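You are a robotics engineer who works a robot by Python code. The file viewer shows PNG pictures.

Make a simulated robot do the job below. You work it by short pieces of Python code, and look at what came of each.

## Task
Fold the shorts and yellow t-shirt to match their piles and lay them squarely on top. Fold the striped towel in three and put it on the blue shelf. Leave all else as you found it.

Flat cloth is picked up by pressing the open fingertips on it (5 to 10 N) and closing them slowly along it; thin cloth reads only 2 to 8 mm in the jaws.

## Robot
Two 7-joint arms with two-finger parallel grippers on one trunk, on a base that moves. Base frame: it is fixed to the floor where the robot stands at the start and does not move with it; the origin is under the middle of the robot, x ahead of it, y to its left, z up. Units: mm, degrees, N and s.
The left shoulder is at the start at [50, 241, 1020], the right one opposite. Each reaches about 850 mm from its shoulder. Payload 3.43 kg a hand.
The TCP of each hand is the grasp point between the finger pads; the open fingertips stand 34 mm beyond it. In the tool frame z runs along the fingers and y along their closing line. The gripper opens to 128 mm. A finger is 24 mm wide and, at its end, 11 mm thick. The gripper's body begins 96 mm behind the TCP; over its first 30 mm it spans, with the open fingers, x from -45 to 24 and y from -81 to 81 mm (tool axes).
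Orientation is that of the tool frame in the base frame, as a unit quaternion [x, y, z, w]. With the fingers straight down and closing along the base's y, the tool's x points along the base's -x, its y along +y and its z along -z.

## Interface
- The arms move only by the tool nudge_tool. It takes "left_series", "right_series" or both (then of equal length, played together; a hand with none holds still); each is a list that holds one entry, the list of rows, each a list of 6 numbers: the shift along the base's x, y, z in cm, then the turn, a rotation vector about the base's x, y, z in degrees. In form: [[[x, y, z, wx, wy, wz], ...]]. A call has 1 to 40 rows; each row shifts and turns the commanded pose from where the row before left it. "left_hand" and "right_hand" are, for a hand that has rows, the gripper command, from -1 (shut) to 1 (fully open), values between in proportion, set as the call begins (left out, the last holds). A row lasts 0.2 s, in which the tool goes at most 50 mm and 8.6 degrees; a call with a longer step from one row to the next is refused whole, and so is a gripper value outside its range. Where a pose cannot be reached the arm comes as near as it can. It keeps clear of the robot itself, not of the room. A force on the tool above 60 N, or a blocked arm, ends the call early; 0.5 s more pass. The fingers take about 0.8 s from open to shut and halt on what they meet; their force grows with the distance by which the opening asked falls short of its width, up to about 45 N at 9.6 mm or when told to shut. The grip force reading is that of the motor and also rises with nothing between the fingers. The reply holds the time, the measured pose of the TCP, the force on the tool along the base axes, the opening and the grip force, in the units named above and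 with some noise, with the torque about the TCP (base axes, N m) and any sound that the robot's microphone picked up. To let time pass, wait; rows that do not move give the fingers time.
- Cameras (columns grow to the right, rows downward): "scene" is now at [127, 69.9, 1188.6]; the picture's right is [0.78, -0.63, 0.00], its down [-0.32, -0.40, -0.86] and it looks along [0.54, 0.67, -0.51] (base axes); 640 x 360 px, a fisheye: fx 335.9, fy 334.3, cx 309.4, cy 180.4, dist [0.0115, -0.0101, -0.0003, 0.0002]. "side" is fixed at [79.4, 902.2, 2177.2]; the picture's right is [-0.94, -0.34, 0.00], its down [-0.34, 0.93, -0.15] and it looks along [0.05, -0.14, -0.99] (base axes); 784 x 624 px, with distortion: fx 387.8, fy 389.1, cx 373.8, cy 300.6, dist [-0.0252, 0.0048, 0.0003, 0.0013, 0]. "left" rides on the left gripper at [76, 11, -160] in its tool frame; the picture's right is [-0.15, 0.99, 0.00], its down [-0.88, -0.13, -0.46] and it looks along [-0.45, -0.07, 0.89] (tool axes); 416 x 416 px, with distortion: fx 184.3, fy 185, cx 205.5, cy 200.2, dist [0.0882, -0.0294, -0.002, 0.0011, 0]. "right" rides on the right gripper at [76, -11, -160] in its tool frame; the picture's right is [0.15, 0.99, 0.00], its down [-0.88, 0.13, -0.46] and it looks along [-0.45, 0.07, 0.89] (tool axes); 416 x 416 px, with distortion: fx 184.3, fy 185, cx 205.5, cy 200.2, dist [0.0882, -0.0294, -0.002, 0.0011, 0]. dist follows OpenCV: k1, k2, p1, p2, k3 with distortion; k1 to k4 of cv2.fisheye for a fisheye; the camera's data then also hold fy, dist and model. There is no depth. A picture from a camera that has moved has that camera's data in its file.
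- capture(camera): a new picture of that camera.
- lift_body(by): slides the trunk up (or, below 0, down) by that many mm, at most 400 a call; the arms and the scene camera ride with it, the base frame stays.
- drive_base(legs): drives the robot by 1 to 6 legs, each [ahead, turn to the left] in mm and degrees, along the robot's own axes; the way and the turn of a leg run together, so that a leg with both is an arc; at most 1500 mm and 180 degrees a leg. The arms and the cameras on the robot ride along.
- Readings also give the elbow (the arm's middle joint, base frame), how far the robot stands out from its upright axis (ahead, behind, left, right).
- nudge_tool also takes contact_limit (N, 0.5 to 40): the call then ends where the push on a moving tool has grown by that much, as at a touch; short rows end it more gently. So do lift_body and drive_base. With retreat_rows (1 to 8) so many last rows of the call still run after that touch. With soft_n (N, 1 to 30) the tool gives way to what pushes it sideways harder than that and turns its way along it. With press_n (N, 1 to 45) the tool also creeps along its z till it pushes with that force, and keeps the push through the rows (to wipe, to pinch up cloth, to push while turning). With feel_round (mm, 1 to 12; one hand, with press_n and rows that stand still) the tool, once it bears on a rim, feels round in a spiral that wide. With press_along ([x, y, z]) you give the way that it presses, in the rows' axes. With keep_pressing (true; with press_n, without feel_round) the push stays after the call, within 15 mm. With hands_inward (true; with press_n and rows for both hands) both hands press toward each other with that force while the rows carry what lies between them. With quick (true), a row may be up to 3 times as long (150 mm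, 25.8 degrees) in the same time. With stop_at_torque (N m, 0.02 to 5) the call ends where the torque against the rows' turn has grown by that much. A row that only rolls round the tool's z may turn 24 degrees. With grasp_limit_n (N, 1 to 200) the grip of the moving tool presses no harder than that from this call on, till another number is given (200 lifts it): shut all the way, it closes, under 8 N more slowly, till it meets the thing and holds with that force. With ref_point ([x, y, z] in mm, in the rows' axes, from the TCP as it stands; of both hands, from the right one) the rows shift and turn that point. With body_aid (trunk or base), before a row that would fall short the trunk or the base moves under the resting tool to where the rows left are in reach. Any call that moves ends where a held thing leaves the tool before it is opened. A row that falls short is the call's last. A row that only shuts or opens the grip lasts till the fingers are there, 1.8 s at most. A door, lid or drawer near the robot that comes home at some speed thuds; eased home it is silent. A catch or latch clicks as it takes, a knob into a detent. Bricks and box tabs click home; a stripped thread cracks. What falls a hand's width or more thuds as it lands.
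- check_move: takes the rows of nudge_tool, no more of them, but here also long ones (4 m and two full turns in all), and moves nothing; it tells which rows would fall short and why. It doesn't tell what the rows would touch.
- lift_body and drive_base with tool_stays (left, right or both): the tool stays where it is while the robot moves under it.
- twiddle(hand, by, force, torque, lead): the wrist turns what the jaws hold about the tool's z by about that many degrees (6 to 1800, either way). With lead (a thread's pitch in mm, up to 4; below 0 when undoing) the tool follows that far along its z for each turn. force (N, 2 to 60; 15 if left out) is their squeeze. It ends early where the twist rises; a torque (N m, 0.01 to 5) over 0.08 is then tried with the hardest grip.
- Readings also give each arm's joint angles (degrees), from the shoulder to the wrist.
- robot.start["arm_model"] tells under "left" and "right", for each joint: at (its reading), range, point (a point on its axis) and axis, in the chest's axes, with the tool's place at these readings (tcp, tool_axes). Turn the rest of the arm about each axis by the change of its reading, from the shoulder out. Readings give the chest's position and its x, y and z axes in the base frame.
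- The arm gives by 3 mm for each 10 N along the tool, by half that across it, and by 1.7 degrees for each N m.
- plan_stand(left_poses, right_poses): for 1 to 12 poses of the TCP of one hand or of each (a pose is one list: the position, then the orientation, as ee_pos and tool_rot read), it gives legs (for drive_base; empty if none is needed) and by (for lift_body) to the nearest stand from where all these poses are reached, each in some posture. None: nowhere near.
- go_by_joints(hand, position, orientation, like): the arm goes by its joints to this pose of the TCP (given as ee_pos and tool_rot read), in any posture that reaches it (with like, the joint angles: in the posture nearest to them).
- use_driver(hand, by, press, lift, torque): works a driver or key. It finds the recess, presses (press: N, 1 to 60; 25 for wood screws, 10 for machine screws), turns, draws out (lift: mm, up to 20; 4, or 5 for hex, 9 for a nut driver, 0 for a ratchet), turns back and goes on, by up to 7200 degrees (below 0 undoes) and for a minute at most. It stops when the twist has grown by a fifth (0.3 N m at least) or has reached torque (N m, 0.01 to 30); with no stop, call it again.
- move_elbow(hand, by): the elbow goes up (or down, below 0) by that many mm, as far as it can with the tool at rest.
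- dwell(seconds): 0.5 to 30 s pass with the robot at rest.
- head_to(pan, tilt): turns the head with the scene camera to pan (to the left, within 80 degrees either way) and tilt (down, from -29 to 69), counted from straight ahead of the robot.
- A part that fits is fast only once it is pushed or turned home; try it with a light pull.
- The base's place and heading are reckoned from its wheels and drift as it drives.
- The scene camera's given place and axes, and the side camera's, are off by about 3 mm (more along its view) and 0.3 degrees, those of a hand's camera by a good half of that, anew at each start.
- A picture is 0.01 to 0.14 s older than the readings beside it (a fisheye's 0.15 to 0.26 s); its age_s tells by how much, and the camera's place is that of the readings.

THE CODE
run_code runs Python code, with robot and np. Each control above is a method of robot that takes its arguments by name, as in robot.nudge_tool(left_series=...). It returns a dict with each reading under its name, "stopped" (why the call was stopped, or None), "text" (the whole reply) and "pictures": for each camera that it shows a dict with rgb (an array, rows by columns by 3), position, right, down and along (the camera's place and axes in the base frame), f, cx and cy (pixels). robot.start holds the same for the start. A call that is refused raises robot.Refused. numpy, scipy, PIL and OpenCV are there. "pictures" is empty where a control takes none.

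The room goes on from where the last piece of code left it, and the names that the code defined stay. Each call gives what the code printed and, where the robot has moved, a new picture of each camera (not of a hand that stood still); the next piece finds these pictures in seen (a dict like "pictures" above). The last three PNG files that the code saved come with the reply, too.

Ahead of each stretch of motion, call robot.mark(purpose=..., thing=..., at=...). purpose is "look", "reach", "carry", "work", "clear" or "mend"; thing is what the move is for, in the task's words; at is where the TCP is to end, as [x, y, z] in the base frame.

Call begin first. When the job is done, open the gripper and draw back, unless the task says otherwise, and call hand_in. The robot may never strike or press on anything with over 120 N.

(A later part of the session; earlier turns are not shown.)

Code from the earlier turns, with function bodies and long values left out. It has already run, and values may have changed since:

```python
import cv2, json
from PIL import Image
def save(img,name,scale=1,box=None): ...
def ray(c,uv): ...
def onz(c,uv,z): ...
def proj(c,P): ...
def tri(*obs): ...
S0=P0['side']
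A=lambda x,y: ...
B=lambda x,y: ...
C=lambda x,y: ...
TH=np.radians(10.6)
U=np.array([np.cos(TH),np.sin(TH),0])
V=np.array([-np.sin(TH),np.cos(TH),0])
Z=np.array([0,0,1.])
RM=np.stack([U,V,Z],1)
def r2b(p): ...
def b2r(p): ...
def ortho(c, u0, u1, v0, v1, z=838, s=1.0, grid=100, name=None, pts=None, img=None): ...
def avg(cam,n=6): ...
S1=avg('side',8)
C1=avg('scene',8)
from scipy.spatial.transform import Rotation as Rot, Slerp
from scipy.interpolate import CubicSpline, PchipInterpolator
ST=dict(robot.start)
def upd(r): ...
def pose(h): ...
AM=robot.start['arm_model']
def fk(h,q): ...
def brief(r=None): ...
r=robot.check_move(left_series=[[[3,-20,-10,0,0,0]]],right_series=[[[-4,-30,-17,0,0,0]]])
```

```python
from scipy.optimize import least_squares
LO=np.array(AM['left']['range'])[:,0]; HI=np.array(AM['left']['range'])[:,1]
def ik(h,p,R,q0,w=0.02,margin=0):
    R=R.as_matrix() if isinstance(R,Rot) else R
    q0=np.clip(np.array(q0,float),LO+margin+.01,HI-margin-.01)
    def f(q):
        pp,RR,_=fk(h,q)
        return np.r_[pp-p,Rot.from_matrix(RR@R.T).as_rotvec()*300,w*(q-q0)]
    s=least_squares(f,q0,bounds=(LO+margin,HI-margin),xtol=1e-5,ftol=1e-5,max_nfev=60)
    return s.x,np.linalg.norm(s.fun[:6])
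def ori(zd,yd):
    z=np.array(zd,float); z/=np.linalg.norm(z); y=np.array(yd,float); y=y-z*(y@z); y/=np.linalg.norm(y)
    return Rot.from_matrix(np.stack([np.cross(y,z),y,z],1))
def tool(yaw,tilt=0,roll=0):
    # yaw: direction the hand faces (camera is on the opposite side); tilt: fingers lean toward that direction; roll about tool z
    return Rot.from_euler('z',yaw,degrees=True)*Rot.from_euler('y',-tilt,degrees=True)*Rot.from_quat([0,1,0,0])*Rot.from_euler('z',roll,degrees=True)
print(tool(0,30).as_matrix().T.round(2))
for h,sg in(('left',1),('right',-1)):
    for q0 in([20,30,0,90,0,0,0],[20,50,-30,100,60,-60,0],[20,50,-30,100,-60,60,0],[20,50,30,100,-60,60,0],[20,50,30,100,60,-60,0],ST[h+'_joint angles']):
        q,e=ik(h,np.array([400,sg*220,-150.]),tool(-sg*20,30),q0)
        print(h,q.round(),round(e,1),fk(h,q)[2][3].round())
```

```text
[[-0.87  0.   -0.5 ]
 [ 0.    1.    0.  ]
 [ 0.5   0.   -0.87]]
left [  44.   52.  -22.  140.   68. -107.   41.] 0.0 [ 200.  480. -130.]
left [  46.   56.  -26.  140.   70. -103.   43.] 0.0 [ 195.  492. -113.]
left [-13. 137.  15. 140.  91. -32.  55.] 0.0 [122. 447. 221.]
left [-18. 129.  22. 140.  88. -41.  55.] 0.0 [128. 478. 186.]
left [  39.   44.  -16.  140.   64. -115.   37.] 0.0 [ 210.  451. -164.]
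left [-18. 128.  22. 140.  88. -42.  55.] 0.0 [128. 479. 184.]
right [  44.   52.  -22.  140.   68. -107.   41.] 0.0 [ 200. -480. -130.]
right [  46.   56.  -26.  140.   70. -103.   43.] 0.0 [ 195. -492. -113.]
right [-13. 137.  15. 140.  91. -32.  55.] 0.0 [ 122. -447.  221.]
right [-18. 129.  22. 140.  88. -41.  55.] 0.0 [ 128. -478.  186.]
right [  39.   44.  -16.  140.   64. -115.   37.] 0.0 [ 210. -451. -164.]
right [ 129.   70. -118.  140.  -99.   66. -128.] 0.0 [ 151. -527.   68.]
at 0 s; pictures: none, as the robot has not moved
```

```python
def path_rows(wps,speed=170.,wspeed=35.,ease=True,smooth=True,n=None,tail=0):
    # wps: dict hand -> list of (pos,Rot) in base frame (without the start). Returns rows for each hand, on a common timing
    P={h:[pose(h) if h not in CMD else CMD[h]]+list(w) for h,w in wps.items()}
    m=len(next(iter(P.values())))
    d=[]
    for i in range(1,m):
        d.append(max(max(np.linalg.norm(P[h][i][0]-P[h][i-1][0])/speed,np.degrees((P[h][i][1]*P[h][i-1][1].inv()).magnitude())/wspeed,1e-3) for h in P))
    T=np.r_[0,np.cumsum(d)]
    N=n or max(1,int(np.ceil(T[-1]/0.2))+(2 if ease and T[-1]>0.3 else 0))
    while True:
        wt=np.ones(N)
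        if ease and N>=4:
            wt[0]=wt[-1]=0.35; wt[1]=wt[-2]=0.75
        ts=np.clip(np.r_[0,np.cumsum(wt)]/wt.sum()*T[-1],0,T[-1])
        out={}; ok=True
        for h in P:
            pp=np.array([w[0] for w in P[h]])
            ps=PchipInterpolator(T,pp)(ts) if (smooth and m>2) else np.stack([np.interp(ts,T,pp[:,k]) for k in range(3)],1)
            Rs=Slerp(T,Rot.concatenate([w[1] for w in P[h]]))(ts)
            dp=np.diff(ps,axis=0); dr=np.degrees((Rs[1:]*Rs[:-1].inv()).as_rotvec())
            if np.linalg.norm(dp,axis=1).max()>49 or np.linalg.norm(dr,axis=1).max()>8.5: ok=False
            out[h]=np.c_[dp/10,dr].tolist()+[[0]*6]*tail
        if ok: return out
        N+=1
CMD={}
def chk(left=None,right=None,**k):
    w={h:(x if isinstance(x,list) else [x]) for h,x in(('left',left),('right',right)) if x is not None}
    rows=path_rows(w,**k)
    if len(next(iter(rows.values())))>40: rows=path_rows(w,speed=240,wspeed=42,ease=False)
    r=robot.check_move(**{h+'_series':[v] for h,v in rows.items()}); print('check',len(next(iter(rows.values()))),r['text']); return r['text']
def mv(left=None,right=None,lg=None,rg=None,speed=170.,wspeed=35.,ease=True,smooth=True,n=None,tail=0,quiet=False,**kw):
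    w={h:(x if isinstance(x,list) else [x]) for h,x in(('left',left),('right',right)) if x is not None}
    rows=path_rows(w,speed,wspeed,ease,smooth,n,tail)
    N=len(next(iter(rows.values()))); nc=int(np.ceil(N/40)); L=int(np.ceil(N/nc))
    for i in range(0,N,L):
        a={h+'_series':[v[i:i+L]] for h,v in rows.items()}
        if lg is not None: a['left_hand']=float(lg)
        if rg is not None: a['right_hand']=float(rg)
        r=upd(robot.nudge_tool(**a,**kw))
        if r['stopped']: print('STOPPED',r['stopped']); break
    for h in w:
        e=np.linalg.norm(pose(h)[0]-w[h][-1][0]); er=np.degrees((pose(h)[1]*w[h][-1][1].inv()).magnitude())
        if e>3 or er>1.5: print(h,'off by',round(e,1),'mm',round(er,1),'deg')
    if not quiet: brief()
    return r
def G(mm): return float(np.clip(mm/64.-1,-1,1))
robot.mark(purpose='reach',thing='shorts',at=[380,230,1030])
upd(robot.lift_body(by=130))
L=(np.array([390,230,1030.]),tool(-10,20)); R_=(np.array([390,-230,1030.]),tool(10,20))
t=chk(L,R_)
if 'every row' in t:
    r=mv(L,R_,lg=G(60),rg=G(60)); print(r['text'])
```

```text
check 12 every row is in reach
left room [ 425.2  153.8 1031. ] tip [435.8 149.7 999. ] z [ 0.31 -0.12 -0.94] y [ 0.35  0.94 -0.  ] F [-0.7, 1.4, 0.5] gap 59.8 gf 0.1 
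    q [-16.0, 134.0, 28.6, 132.8, 110.3, -53.4, 50.9] elb [ 210.  426. 1359.]
right room [ 341.2 -297.5 1031.1] tip [ 352.7 -297.7  999.1] z [ 0.34 -0.   -0.94] y [0.01 1.   0.  ] F [-0.3, 1.7, 2.0] gap 60.1 gf 0.0 
    q [139.4, 61.5, -121.1, 132.8, -81.4, 74.5, -123.0] elb [  68. -527. 1267.]
base room [-1.6 -2.2] hd -10.5 chest z 1149.7 out [420.0, 280.0, 530.0, 570.0] stopped None t 5.1
clock: 5.1
left_ee_pos: [389.6, 229.4, 1031.0]
left_tool_rot: [0.086, 0.982, -0.016, 0.17]
left_contact_force: [-0.7, 1.4, 0.5]
left_wrist_torque: [-0.32, -0.05, -0.23]
left_finger_gap: 59.8
left_grip_force: 0.1
left_joint angles: [-16.0, 134.0, 28.6, 132.8, 110.3, -53.4, 50.9]
left_elbow: [128.0, 457.0, 1359.0]
right_ee_pos: [390.1, -229.7, 1031.1]
right_tool_rot: [-0.086, 0.981, 0.015, 0.171]
right_contact_force: [-0.3, 1.7, 2.0]
right_wrist_torque: [-0.42, 0.02, -0.08]
right_finger_gap: 60.1
right_grip_force: 0.0
right_joint angles: [139.4, 61.5, -121.1, 132.8, -81.4, 74.5, -123.0]
right_elbow: [164.0, -505.0, 1267.0]
left joints allow a turn about the tool's z of: [230.0, -130.0]
right joints allow a turn about the tool's z of: [300.0, -50.0]
trunk travel left (down, up): [-321.0, 80.0]
robot x, y, heading: [-1.2, -2.5, 0.1]
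stands out: [420.0, 280.0, 530.0, 570.0]
chest position: [0.0, 0.1, 1149.7]
chest axes: [[1.0, 0.0, 0.0], [0.0, 1.0, -0.0001], [0.0, 0.0001, 1.0]]
head pan, tilt: [50.8, 30.9]
at 5 s; pictures: scene, right, left, side
```

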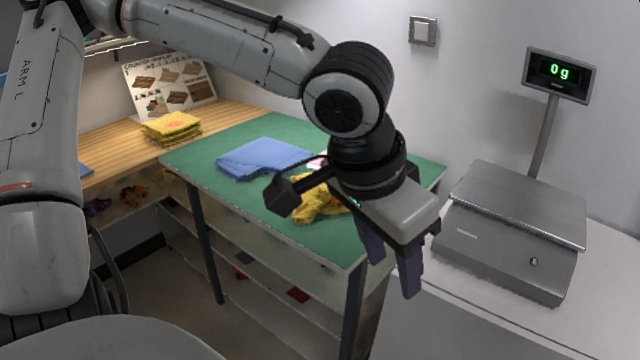

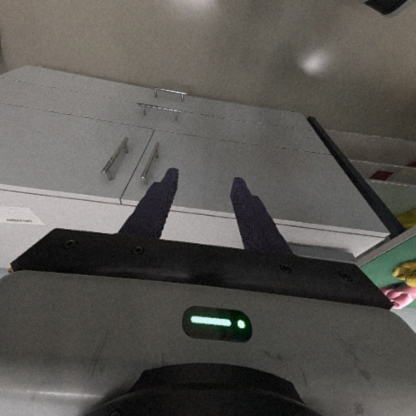

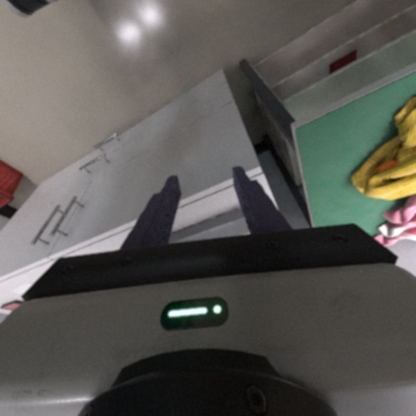

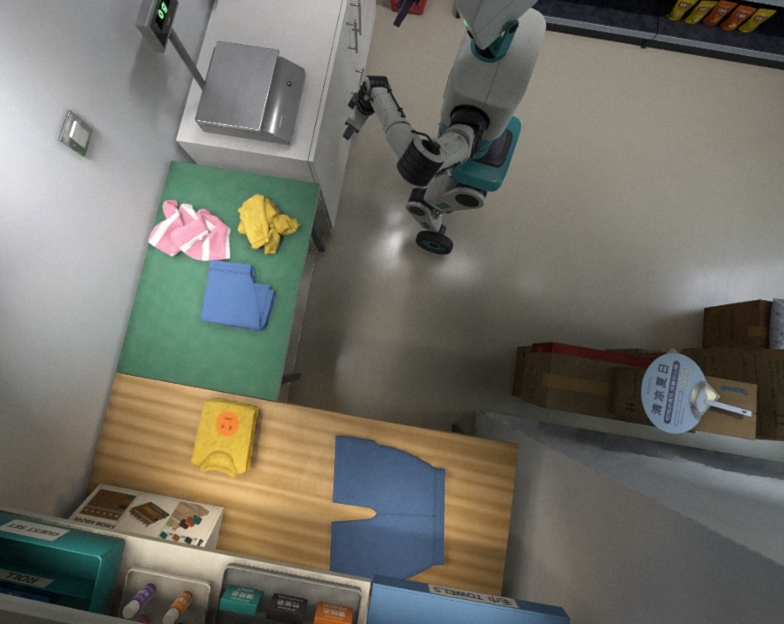

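```python
C2=avg('scene',6)
robot.mark(purpose='reach',thing='shorts',at=r2b([-60,800,1030]).round().tolist())
upd(robot.drive_base(legs=[[252,100.5],[250,0]]))
upd(robot.head_to(pan=8,tilt=20))
brief()
C3=avg('scene',6); save(C3['rgb'],'a.png',2.5)
print({a:b for a,b in C3.items() if a!='rgb'})
```

```text
left room [ -59.5  783.  1030.6] tip [-57.5 794.4 998.6] z [ 0.06  0.34 -0.94] y [-0.99  0.17 -0.  ] F [-1.1, -0.1, -0.2] gap 59.8 gf 0.0 
    q [-15.9, 133.9, 28.4, 133.0, 109.9, -53.2, 51.1] elb [-285.  519. 1358.]
right room [ 400.3  785.8 1030.5] tip [398.1 797.2 998.5] z [-0.06  0.34 -0.94] y [-0.98 -0.18  0.  ] F [-2.8, -2.9, 0.7] gap 60.1 gf 0.0 
    q [139.2, 61.8, -121.0, 133.0, -81.6, 74.4, -122.9] elb [ 678.  561. 1265.]
base room [174.5 392.2] hd 90.4 chest z 1149.7 out [420.0, 280.0, 530.0, 570.0] stopped None t 13.0
{'position': array([  53.6,  576.3, 1336.2]), 'right': array([0.9453, 0.3261, 0.    ]), 'down': array([ 0.1111, -0.3221, -0.9402]), 'along': array([-0.3066,  0.8888, -0.3407]), 'f': 335.9, 'cx': 309.4, 'cy': 180.4, 'fy': 334.3, 'dist': array([ 0.0115, -0.0101, -0.0003,  0.0002]), 'model': 'fisheye', 'age_s': 0.243}
at 13 s; pictures: scene, right, left, side, a.png
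```

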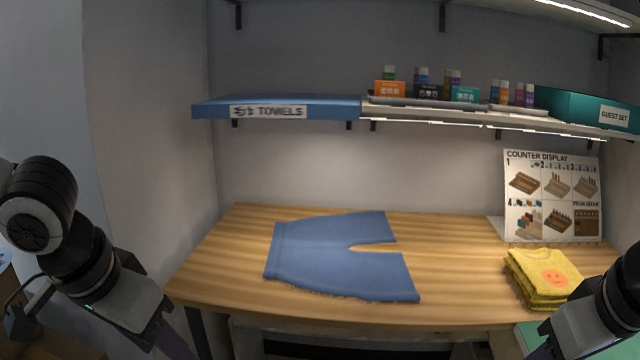

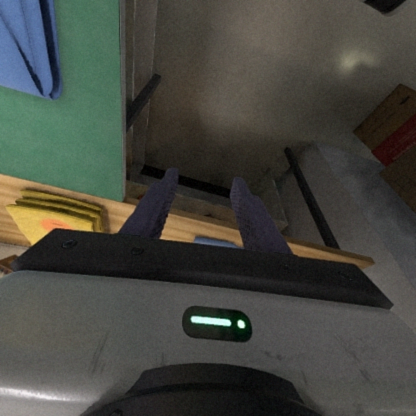

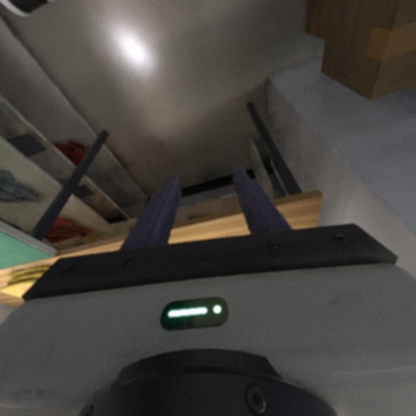

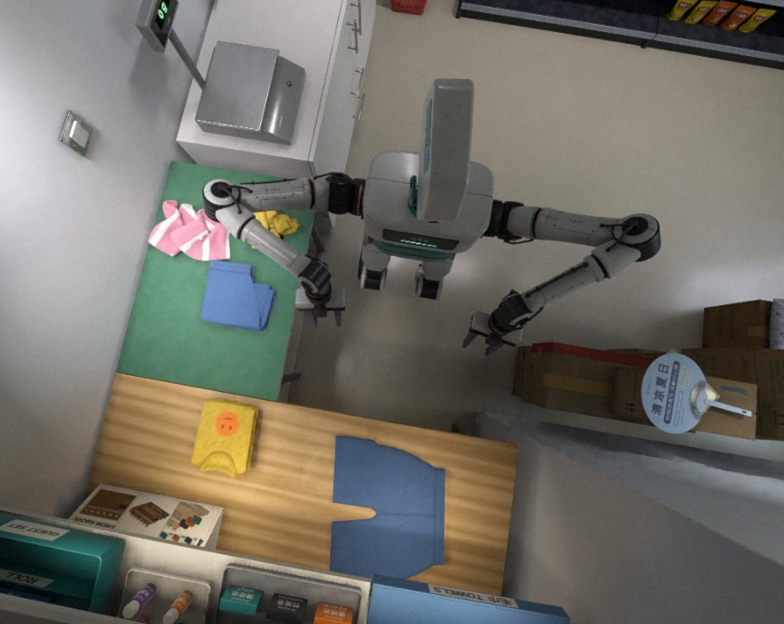

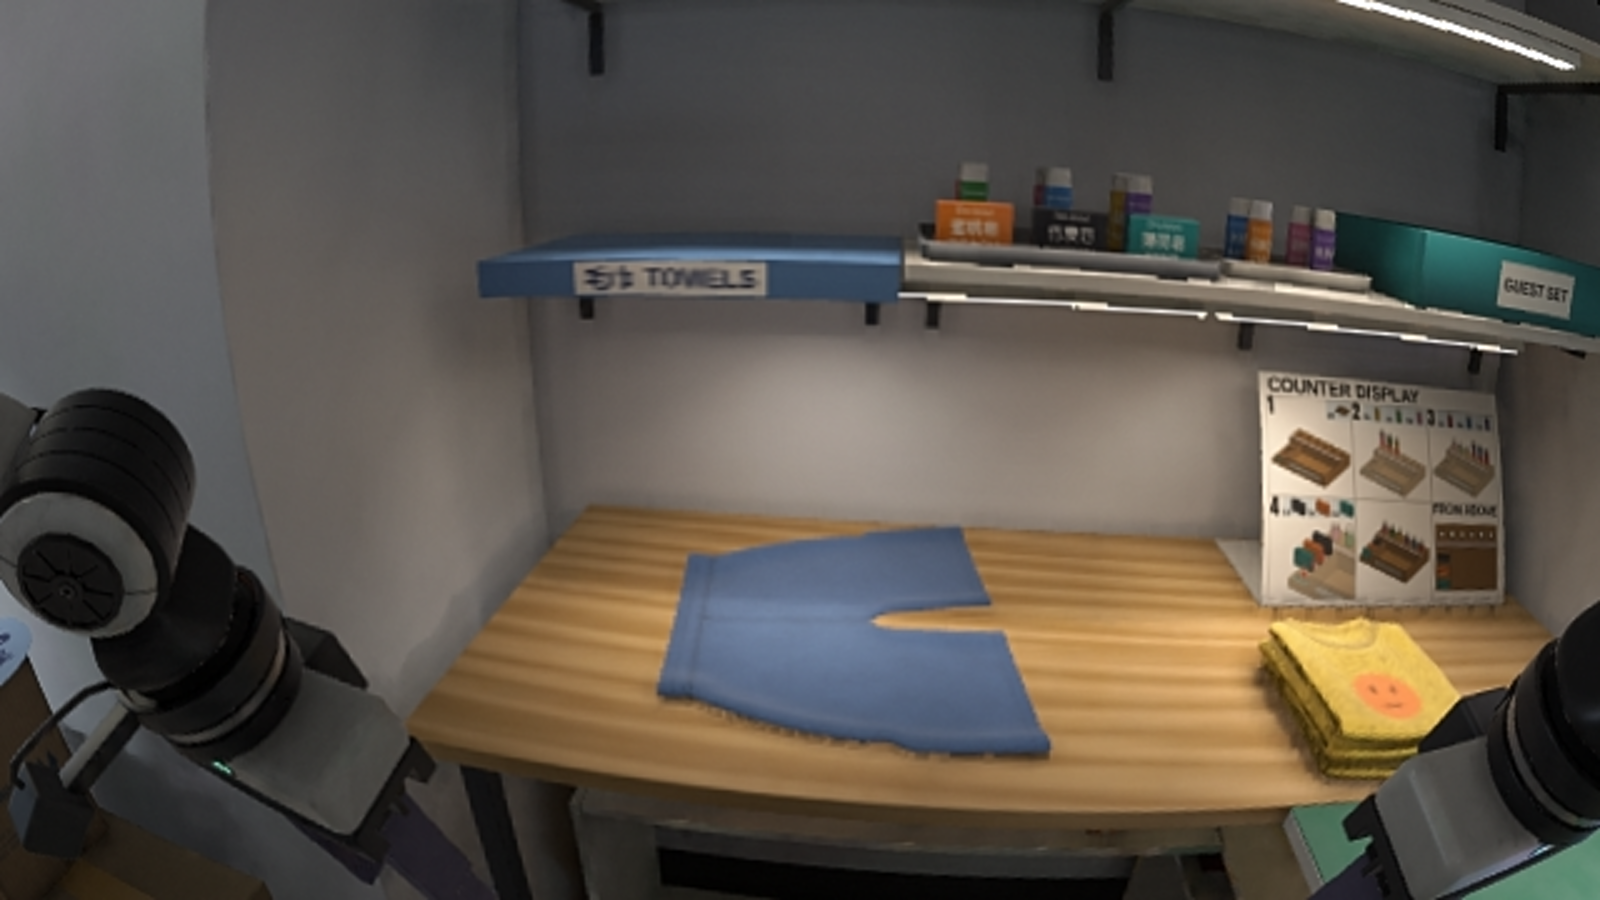

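```python
def T(*o):
    p,e=tri(*o); return b2r(p).round(0),e
def sideuv(u,v,z=838): return proj(S1,r2b([u,v,z]))
print('bench FL',T((S1,sideuv(-277,1071)),(C3,C(408,722))), b2r(onz(C3,C(408,722),838)).round())
print('hem near',T((S1,sideuv(328,1146)),(C3,C(1050,751))), b2r(onz(C3,C(1050,751),838)).round())
print('waist near',T((S1,sideuv(-45,1190)),(C3,C(658,694))), b2r(onz(C3,C(658,694),838)).round())
print('waist far',T((S1,sideuv(-84,1480)),(C3,C(689,555))), b2r(onz(C3,C(689,555),838)).round())
print('crotch',T((S1,sideuv(155,1363)),(C3,C(873,621))), b2r(onz(C3,C(873,621),838)).round())
print('hem far',b2r(onz(C3,C(962,527),843)).round(),'back edge',b2r(onz(C3,[C(590,506),C(1215,539)],838)).round())
print('shelf TL',T((S0,B(1528,742)),(C3,C(479,262))),'BL',T((S0,B(1506,712)),(C3,C(479,297))))
print('shelf TR',T((S0,B(936,641)),(C3,C(901,263))),'BR',T((S0,B(941,613)),(C3,C(899,301))))
print('shelf back',b2r(onz(C3,[C(575,235),C(902,238)],1225)).round())
print('fan',T((S1,(643,398)),(C3,C(32,640))))
print('wall corner',b2r(onz(C3,[C(283,610),C(205,20)],838)).round())
Lc=seen['left']; Rc=seen['right']
save(Lc['rgb'],'a.png',2.5); save(Rc['rgb'],'b.png',2.5)
ortho(C3,-400,1200,1000,1750,s=1.0,name='c.png')
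```

```text
bench FL (array([-262., 1069.,  866.]), [4.7, 4.7]) [-281. 1100.  838.]
hem near (array([ 324., 1145.,  848.]), [3.6, 3.6]) [ 324. 1158.  838.]
waist near (array([ -45., 1187.,  851.]), [2.6, 2.6]) [ -53. 1203.  838.]
waist far (array([ -82., 1471.,  856.]), [2.9, 2.9]) [ -95. 1507.  838.]
crotch (array([ 153., 1360.,  847.]), [2.6, 2.6]) [ 150. 1375.  838.]
hem far [ 265. 1634.  843.] back edge [[-281. 1639.  838.]
 [ 648. 1639.  838.]]
shelf TL (array([-277., 1361., 1240.]), [0.9, 0.9]) BL (array([-280., 1363., 1201.]), [1.7, 1.7])
shelf TR (array([ 164., 1364., 1239.]), [2.7, 2.7]) BR (array([ 162., 1363., 1202.]), [1.3, 1.3])
shelf back [[-349. 1821. 1225.]
 [ 163. 1801. 1225.]]
fan (array([-544.,  871., 1016.]), [17.5, 17.5])
wall corner [[ -563.  1251.   838.]
 [ 1887. -1111.   838.]]
at 13 s; pictures: a.png, b.png, c.png
```

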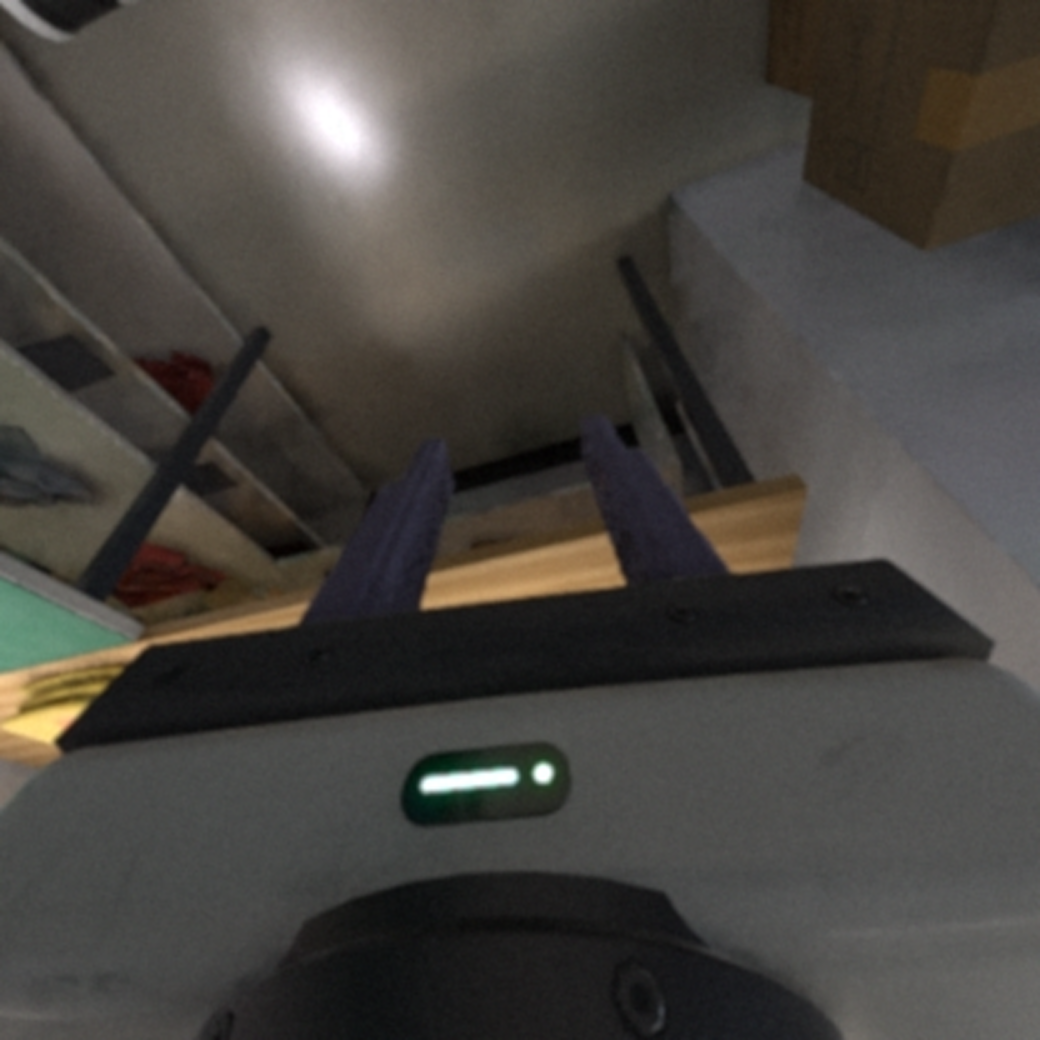

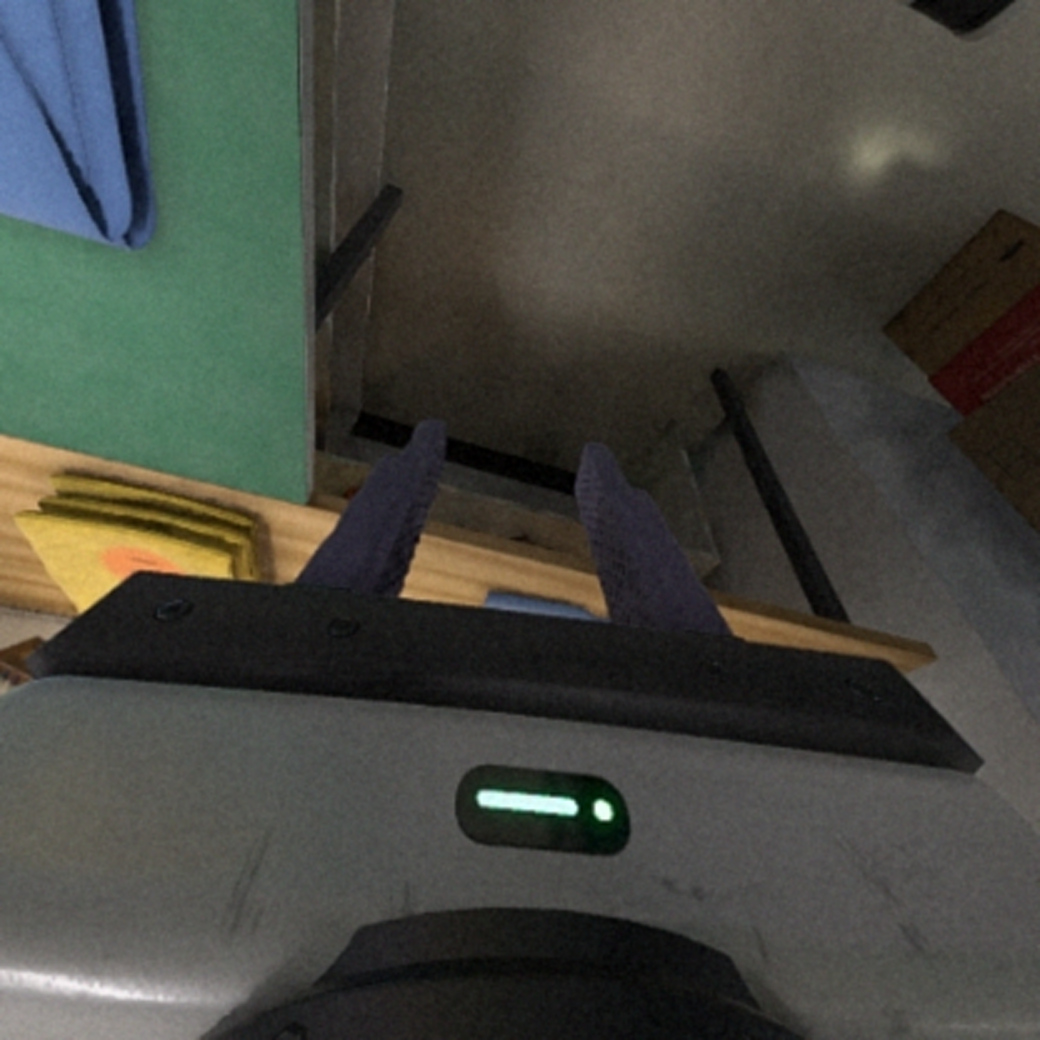

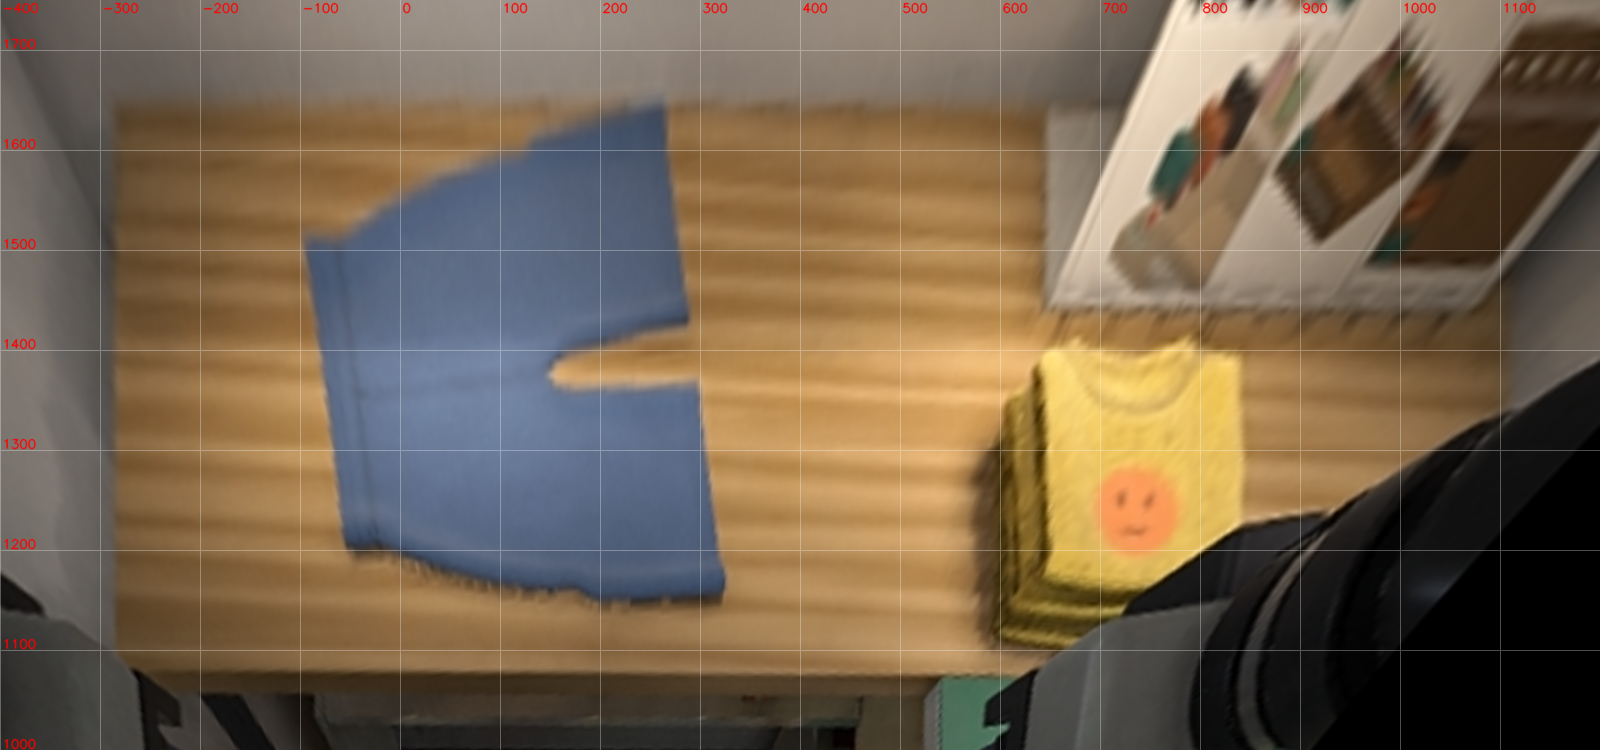

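```python
def base_room():
    x,y,hd=ST['robot x, y, heading']; p=b2r([x,y,0]); return np.array([p[0],p[1],hd-10.6])
def sim_legs(s,legs):
    u,v,h=s
    for d,a in legs:
        h0=np.radians(h); a_=np.radians(a)
        k=np.sinc(a_/2/np.pi)
        u+=d*k*np.cos(h0+a_/2); v+=d*k*np.sin(h0+a_/2); h+=a
    return np.array([u,v,h])
def two_arcs(goal,sign=1):
    s=base_room(); goal=np.array(goal,float)
    D=np.hypot(*(goal-s)[:2])*sign
    f=lambda x:(sim_legs(s,[[x[0],x[1]],[x[0],goal[2]-s[2]-x[1]]])-goal)[:2]
    x=least_squares(f,[D/2,0]).x
    return [[round(x[0],1),round(x[1],1)],[round(x[0],1),round(goal[2]-s[2]-x[1],1)]]
legs=two_arcs([225,840,97.5]); print(legs,sim_legs(base_room(),legs))
robot.mark(purpose='reach',thing='shorts',at=r2b([400,1250,1030]).round().tolist())
r=upd(robot.drive_base(legs=legs))
upd(robot.head_to(pan=8,tilt=52))
brief()
C4=avg('scene',6); S2=avg('side',4)
ortho(C4,-400,900,1000,1750,z=840,s=1.2,name='a.png')
```

```text
[[np.float64(226.7), np.float64(-17.2)], [np.float64(226.7), np.float64(24.3)]] [224.97541636 839.99388098  97.5       ]
left room [ -53.4 1203.1 1030.4] tip [ -52.8 1214.7  998.4] z [ 0.02  0.34 -0.94] y [-1.    0.05 -0.  ] F [0.2, 0.5, -0.2] gap 59.8 gf 0.0 
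    q [-16.0, 134.0, 28.4, 132.9, 109.9, -53.1, 51.1] elb [-246.  914. 1358.]
right room [ 402.1 1261.3 1030.6] tip [ 398.5 1272.3  998.7] z [-0.11  0.33 -0.94] y [-0.95 -0.3   0.  ] F [1.0, 0.5, 3.2] gap 60.1 gf 0.1 
    q [139.2, 61.8, -120.9, 133.0, -81.5, 74.4, -122.8] elb [ 705. 1073. 1265.]
base room [224.5 846. ] hd 97.2 chest z 1149.7 out [420.0, 280.0, 530.0, 570.0] stopped None t 17.6
at 18 s; pictures: scene, right, left, side, a.png
```

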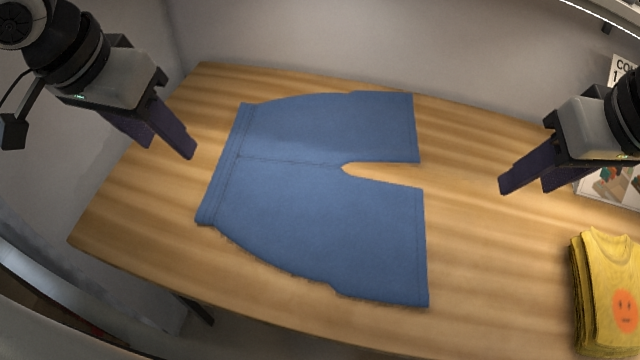

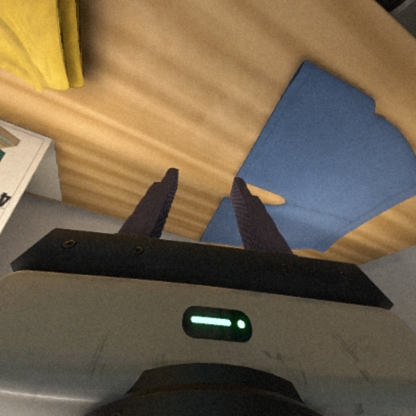

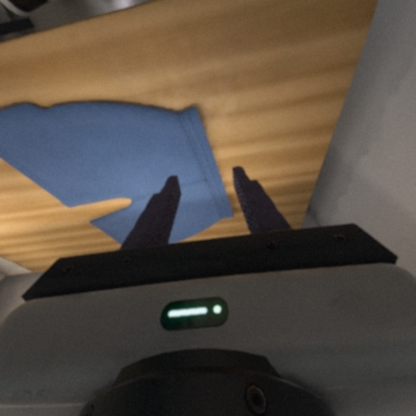

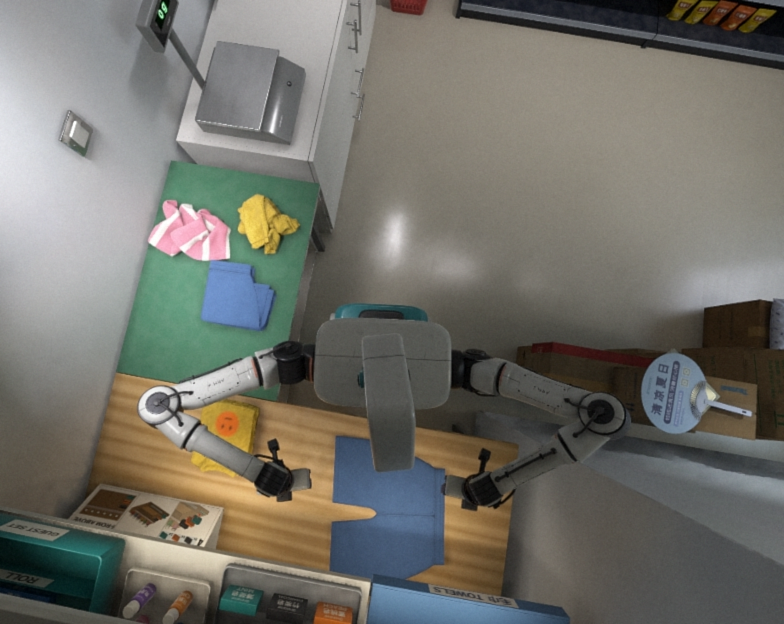

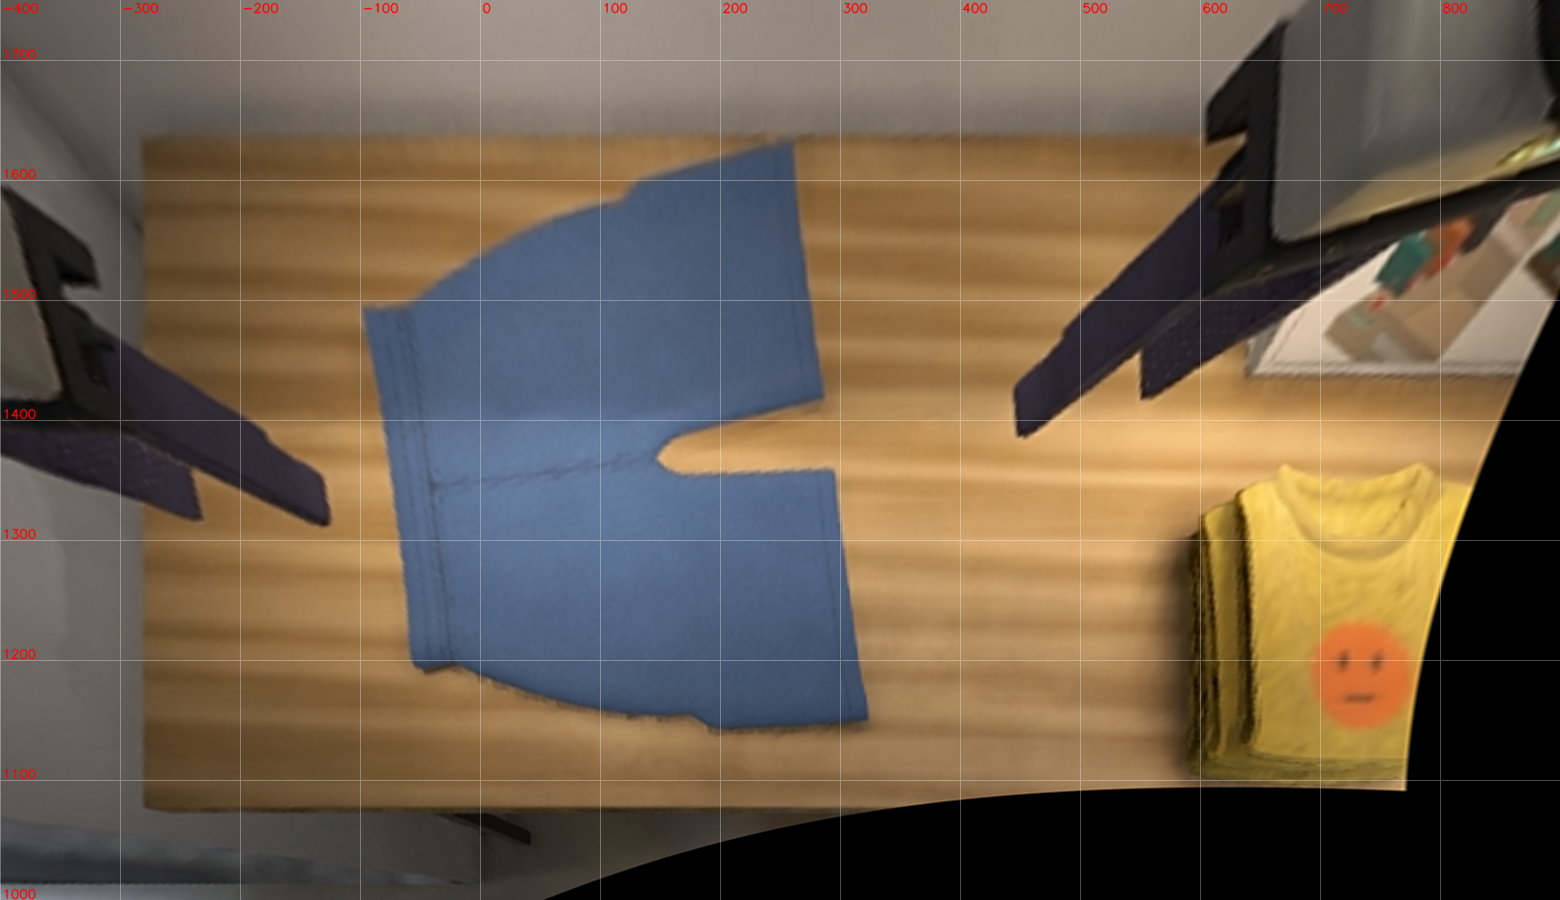

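```python
Lc=avg('left',4); Rc=avg('right',4)
ims=[ortho(c,-320,420,1030,1680,z=846,s=1.0) for c in (C4,Lc,Rc,S1)]
Image.fromarray(np.vstack([np.hstack(ims[:2]),np.hstack(ims[2:])])).save('a.png')
ims=[ortho(c,570,930,570,900,z=868,s=2.0,grid=50) for c in (S1,C2)]
Image.fromarray(np.hstack(ims)).save('b.png')
save(C2['rgb'],'c.png',8,(200,120,330,200))
```

```text
at 18 s; pictures: a.png, b.png, c.png
```

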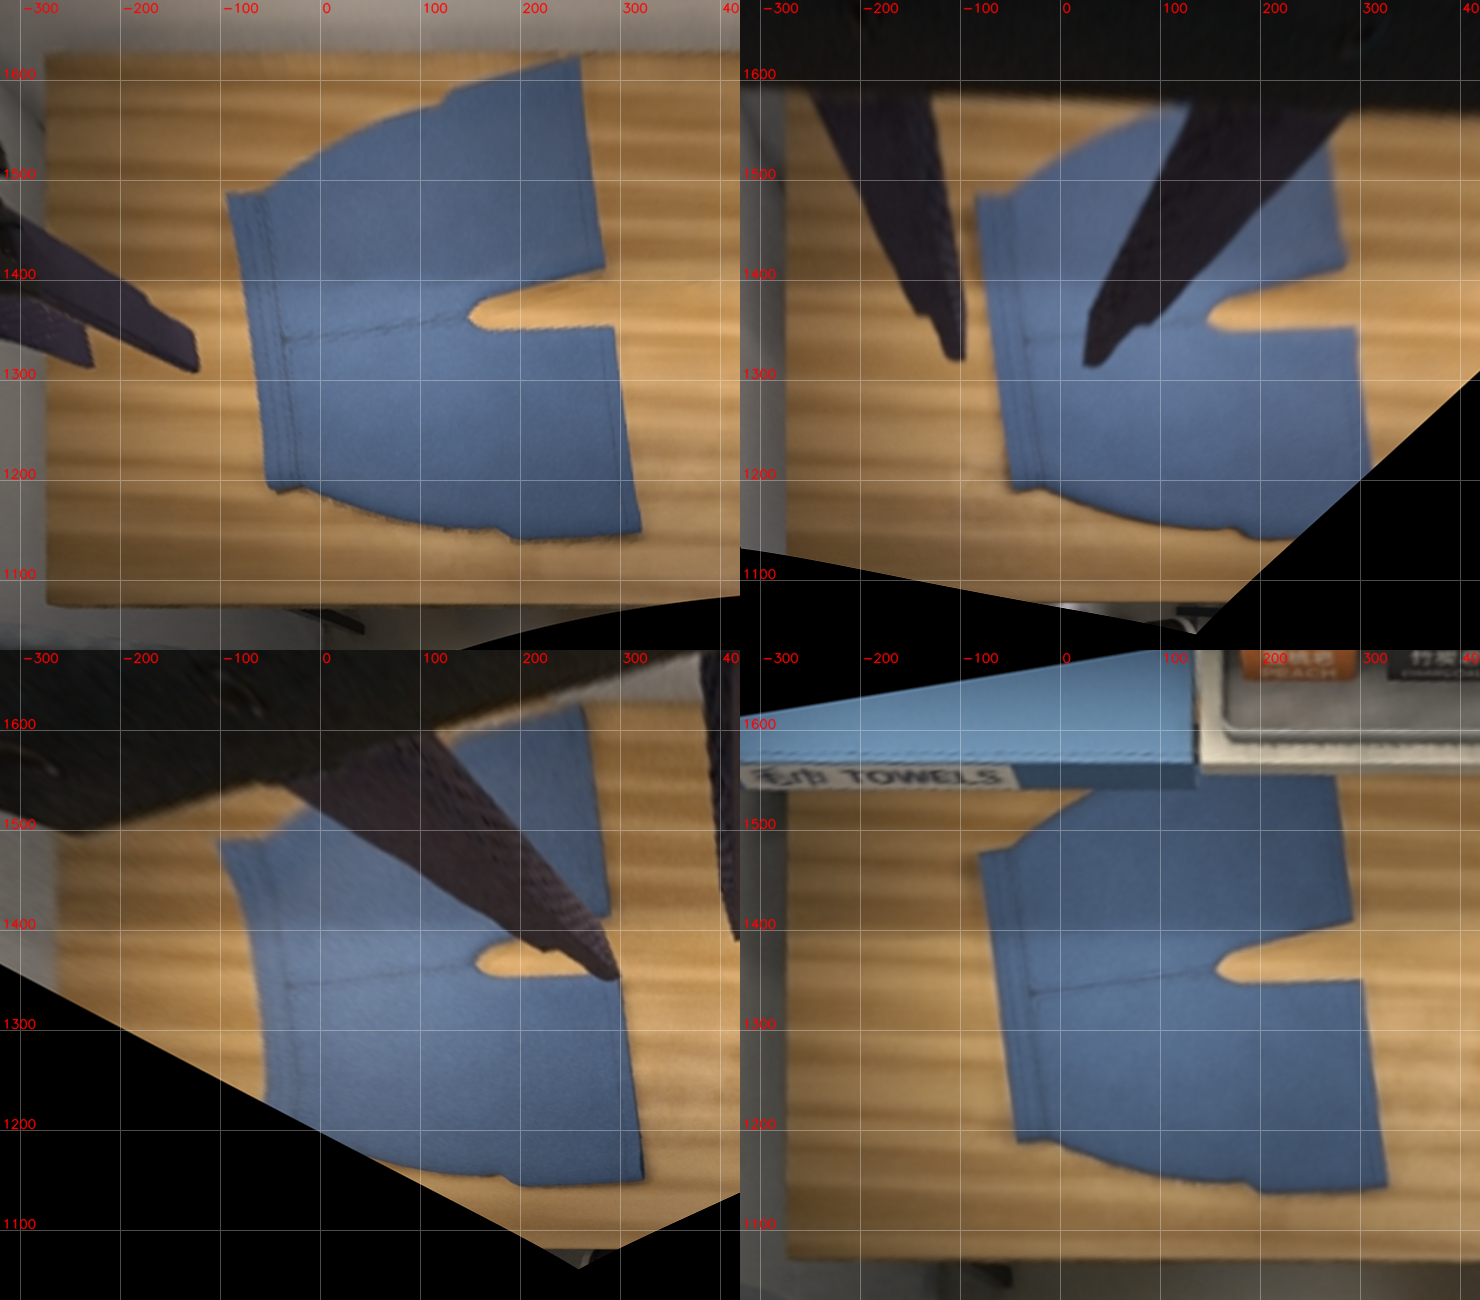

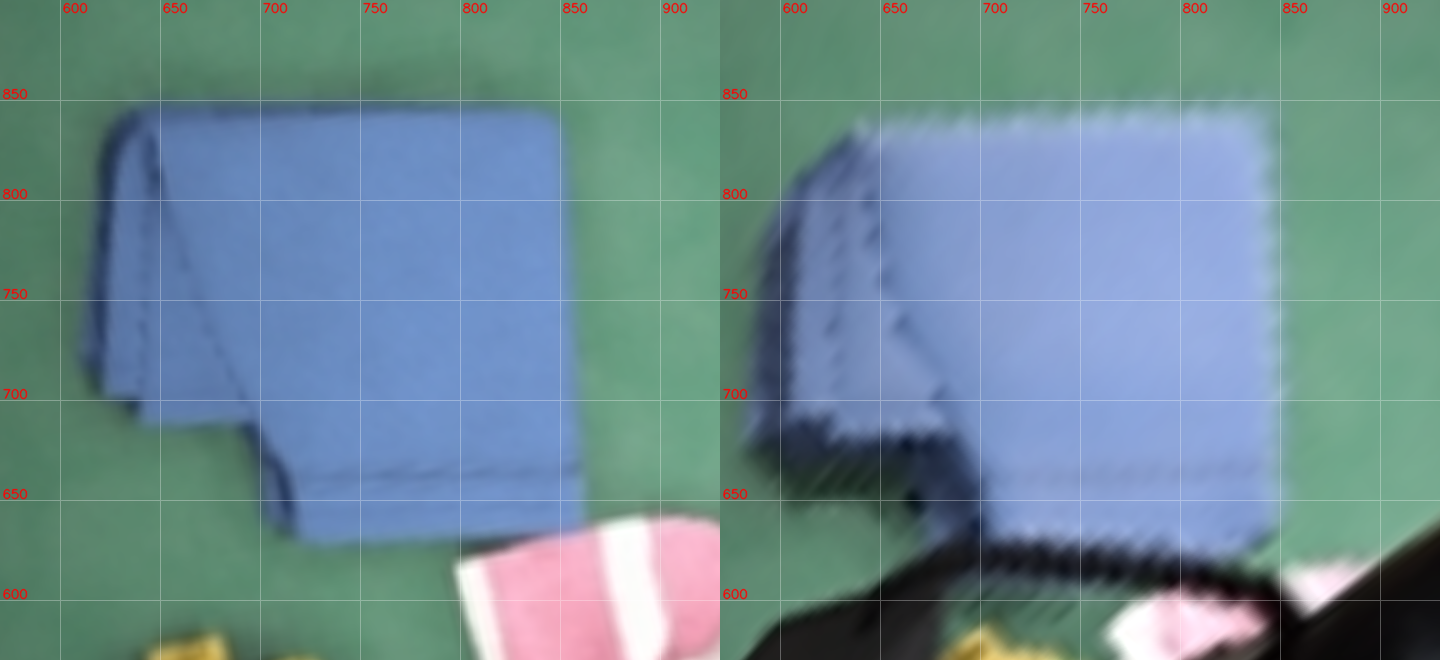

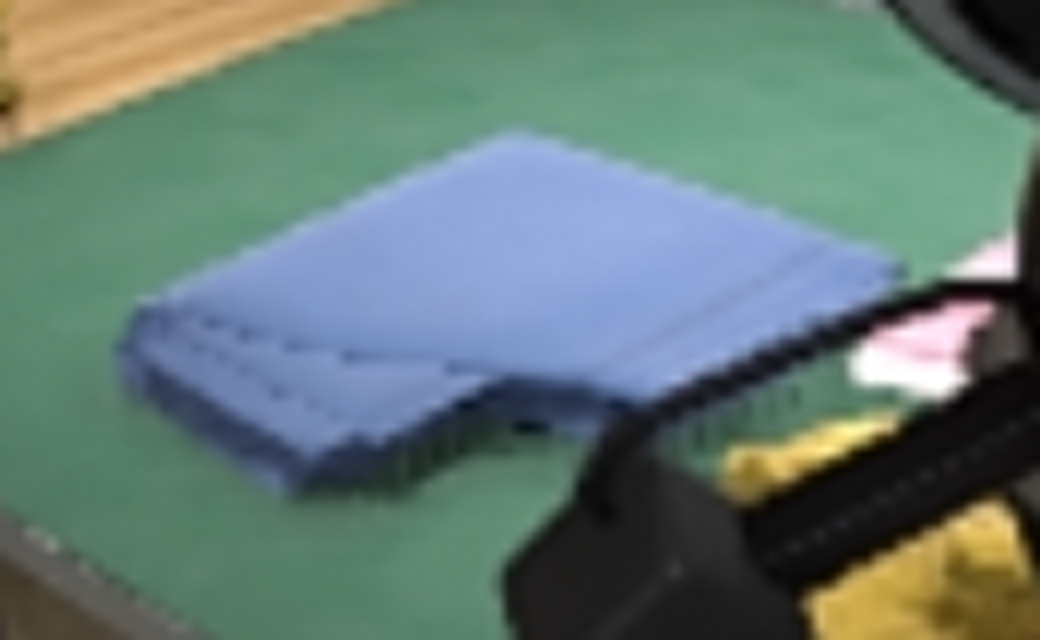

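```python
ZT=843.
def tp(u,v,z,yaw,tilt=0,roll=0,lean=0):
    # fingertip-centre pose in room frame -> TCP pose in base frame; lean: turn about the tool's x
    R=tool(yaw+10.6,tilt,roll)*Rot.from_euler('x',lean,degrees=True)
    return (r2b([u,v,z])-34*R.as_matrix()[:,2],R)
def tip(h):
    p,R=pose(h); return b2r(p+34*R.as_matrix()[:,2])
BOX={'shelf':([-280,1360,1198],[1115,1660,1242]),'goods':([165,1370,1242],[1115,1660,1350]),'upshelf':([-280,1360,1545],[1115,1660,1620]),
     'lwall':([-1500,1060,0],[-345,1700,2500]),'bwall':([-400,1640,0],[1200,1800,2500]),'rwall':([1120,-1000,0],[1300,1800,2500]),
     'bench':([-278,1075,800],[1113,1635,843]),'green':([543,285,800],[1113,1075,843]),'card':([645,1430,843],[1080,1640,1160]),'cartons':([-1200,650,0],[-420,1010,1100]),
     'scale':([600,-200,0],[1115,260,1000])}
def bdist(p,b):
    return np.linalg.norm(np.maximum(np.maximum(np.array(b[0])-p,p-np.array(b[1])),0),axis=-1)
def chest():
    return np.array(ST['chest position']),np.array(ST['chest axes']).T
def clearance(h,q,ch=None):
    cp,cR=ch or chest(); p,R,pts=fk(h,q)
    sph=[]
    for t in np.linspace(0,1,6): sph.append((pts[1]*(1-t)+pts[3]*t,55,'upper'))
    for t in np.linspace(0,1,8): sph.append((pts[3]*(1-t)+pts[5]*t,45,'fore'))
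    sph.append((pts[5],58,'wrist')); sph.append((pts[3],60,'elbow'))
    for z in(-150,-190): sph.append((p+R@[0,0,z],45,'neck'))
    for x in(-45,24):
        for y in(-81,0,81):
            for z in(-96,-140): sph.append((p+R@[x,y,z],0,'body'))
    sph.append((p+R@[85,0,-175],28,'cam'))
    Pp=b2r(np.array([s[0] for s in sph])@cR.T+cp); rad=np.array([s[1] for s in sph])
    best=(1e9,)
    for k,b in BOX.items():
        d=bdist(Pp,b)-rad; i=d.argmin()
        if d[i]<best[0]: best=(round(float(d[i])),k,sph[i][2])
    return best
def simpath(h,wps,q0=None,ch=None,steps=4,start=None,verbose=True):
    cp,cR=ch or chest(); q=np.array(q0 if q0 is not None else ST[h+'_joint angles'],float); prev=start or pose(h)
    for w in wps:
        worst=(1e9,); emax=0
        for t in np.linspace(0,1,steps+1)[1:]:
            p=prev[0]*(1-t)+w[0]*t; R=Slerp([0,1],Rot.concatenate([prev[1],w[1]]))(t)
            q,e=ik(h,(p-cp)@cR,cR.T@R.as_matrix(),q); emax=max(emax,e)
            c=clearance(h,q,(cp,cR))
            if c[0]<worst[0]: worst=c
        prev=w
        if verbose: print(h,'q',q.round().astype(int),'err',round(emax,1),'elb',b2r(cR@fk(h,q)[2][3]+cp).round(),worst)
    return q
print('wall corner floor',b2r(onz(S1,(476,411),0)).round())
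# contact line is ~10 mm behind the tip centre at 35 deg tilt
def cpt(u,v,z,yaw,tilt):
    d=12*np.cos(np.radians(tilt)) if tilt>3 else 0
    return tp(u+d*np.cos(np.radians(yaw)),v+d*np.sin(np.radians(yaw)),z+12*np.sin(np.radians(tilt)),yaw,tilt)
Lw=[cpt(-48,1340,900,62,35),cpt(-46,1453,862,52,35)]
Rw=[cpt(310,1400,900,117,35),cpt(223,1582,862,127,35)]
simpath('left',Lw); simpath('right',Rw)
chk(Lw,Rw)
```

```text
wall corner floor [-354. 1063.    0.]
left q [-46 133  29 115  92 -23  25] err 0.0 elb [-262. 1003. 1287.] (40, 'lwall', 'elbow')
left q [-66 147  36  80 145 -25 -36] err 0.0 elb [-211. 1091. 1243.] (30, 'lwall', 'elbow')
right q [ 115   45 -124  117 -114   47 -116] err 0.0 elb [ 636. 1165. 1236.] (55, 'shelf', 'wrist')
right q [  88   18 -100   54  -89   46 -172] err 0.9 elb [ 496. 1234. 1138.] (21, 'shelf', 'fore')
check 14 every row is in reach
at 18 s; pictures: scene, side
```

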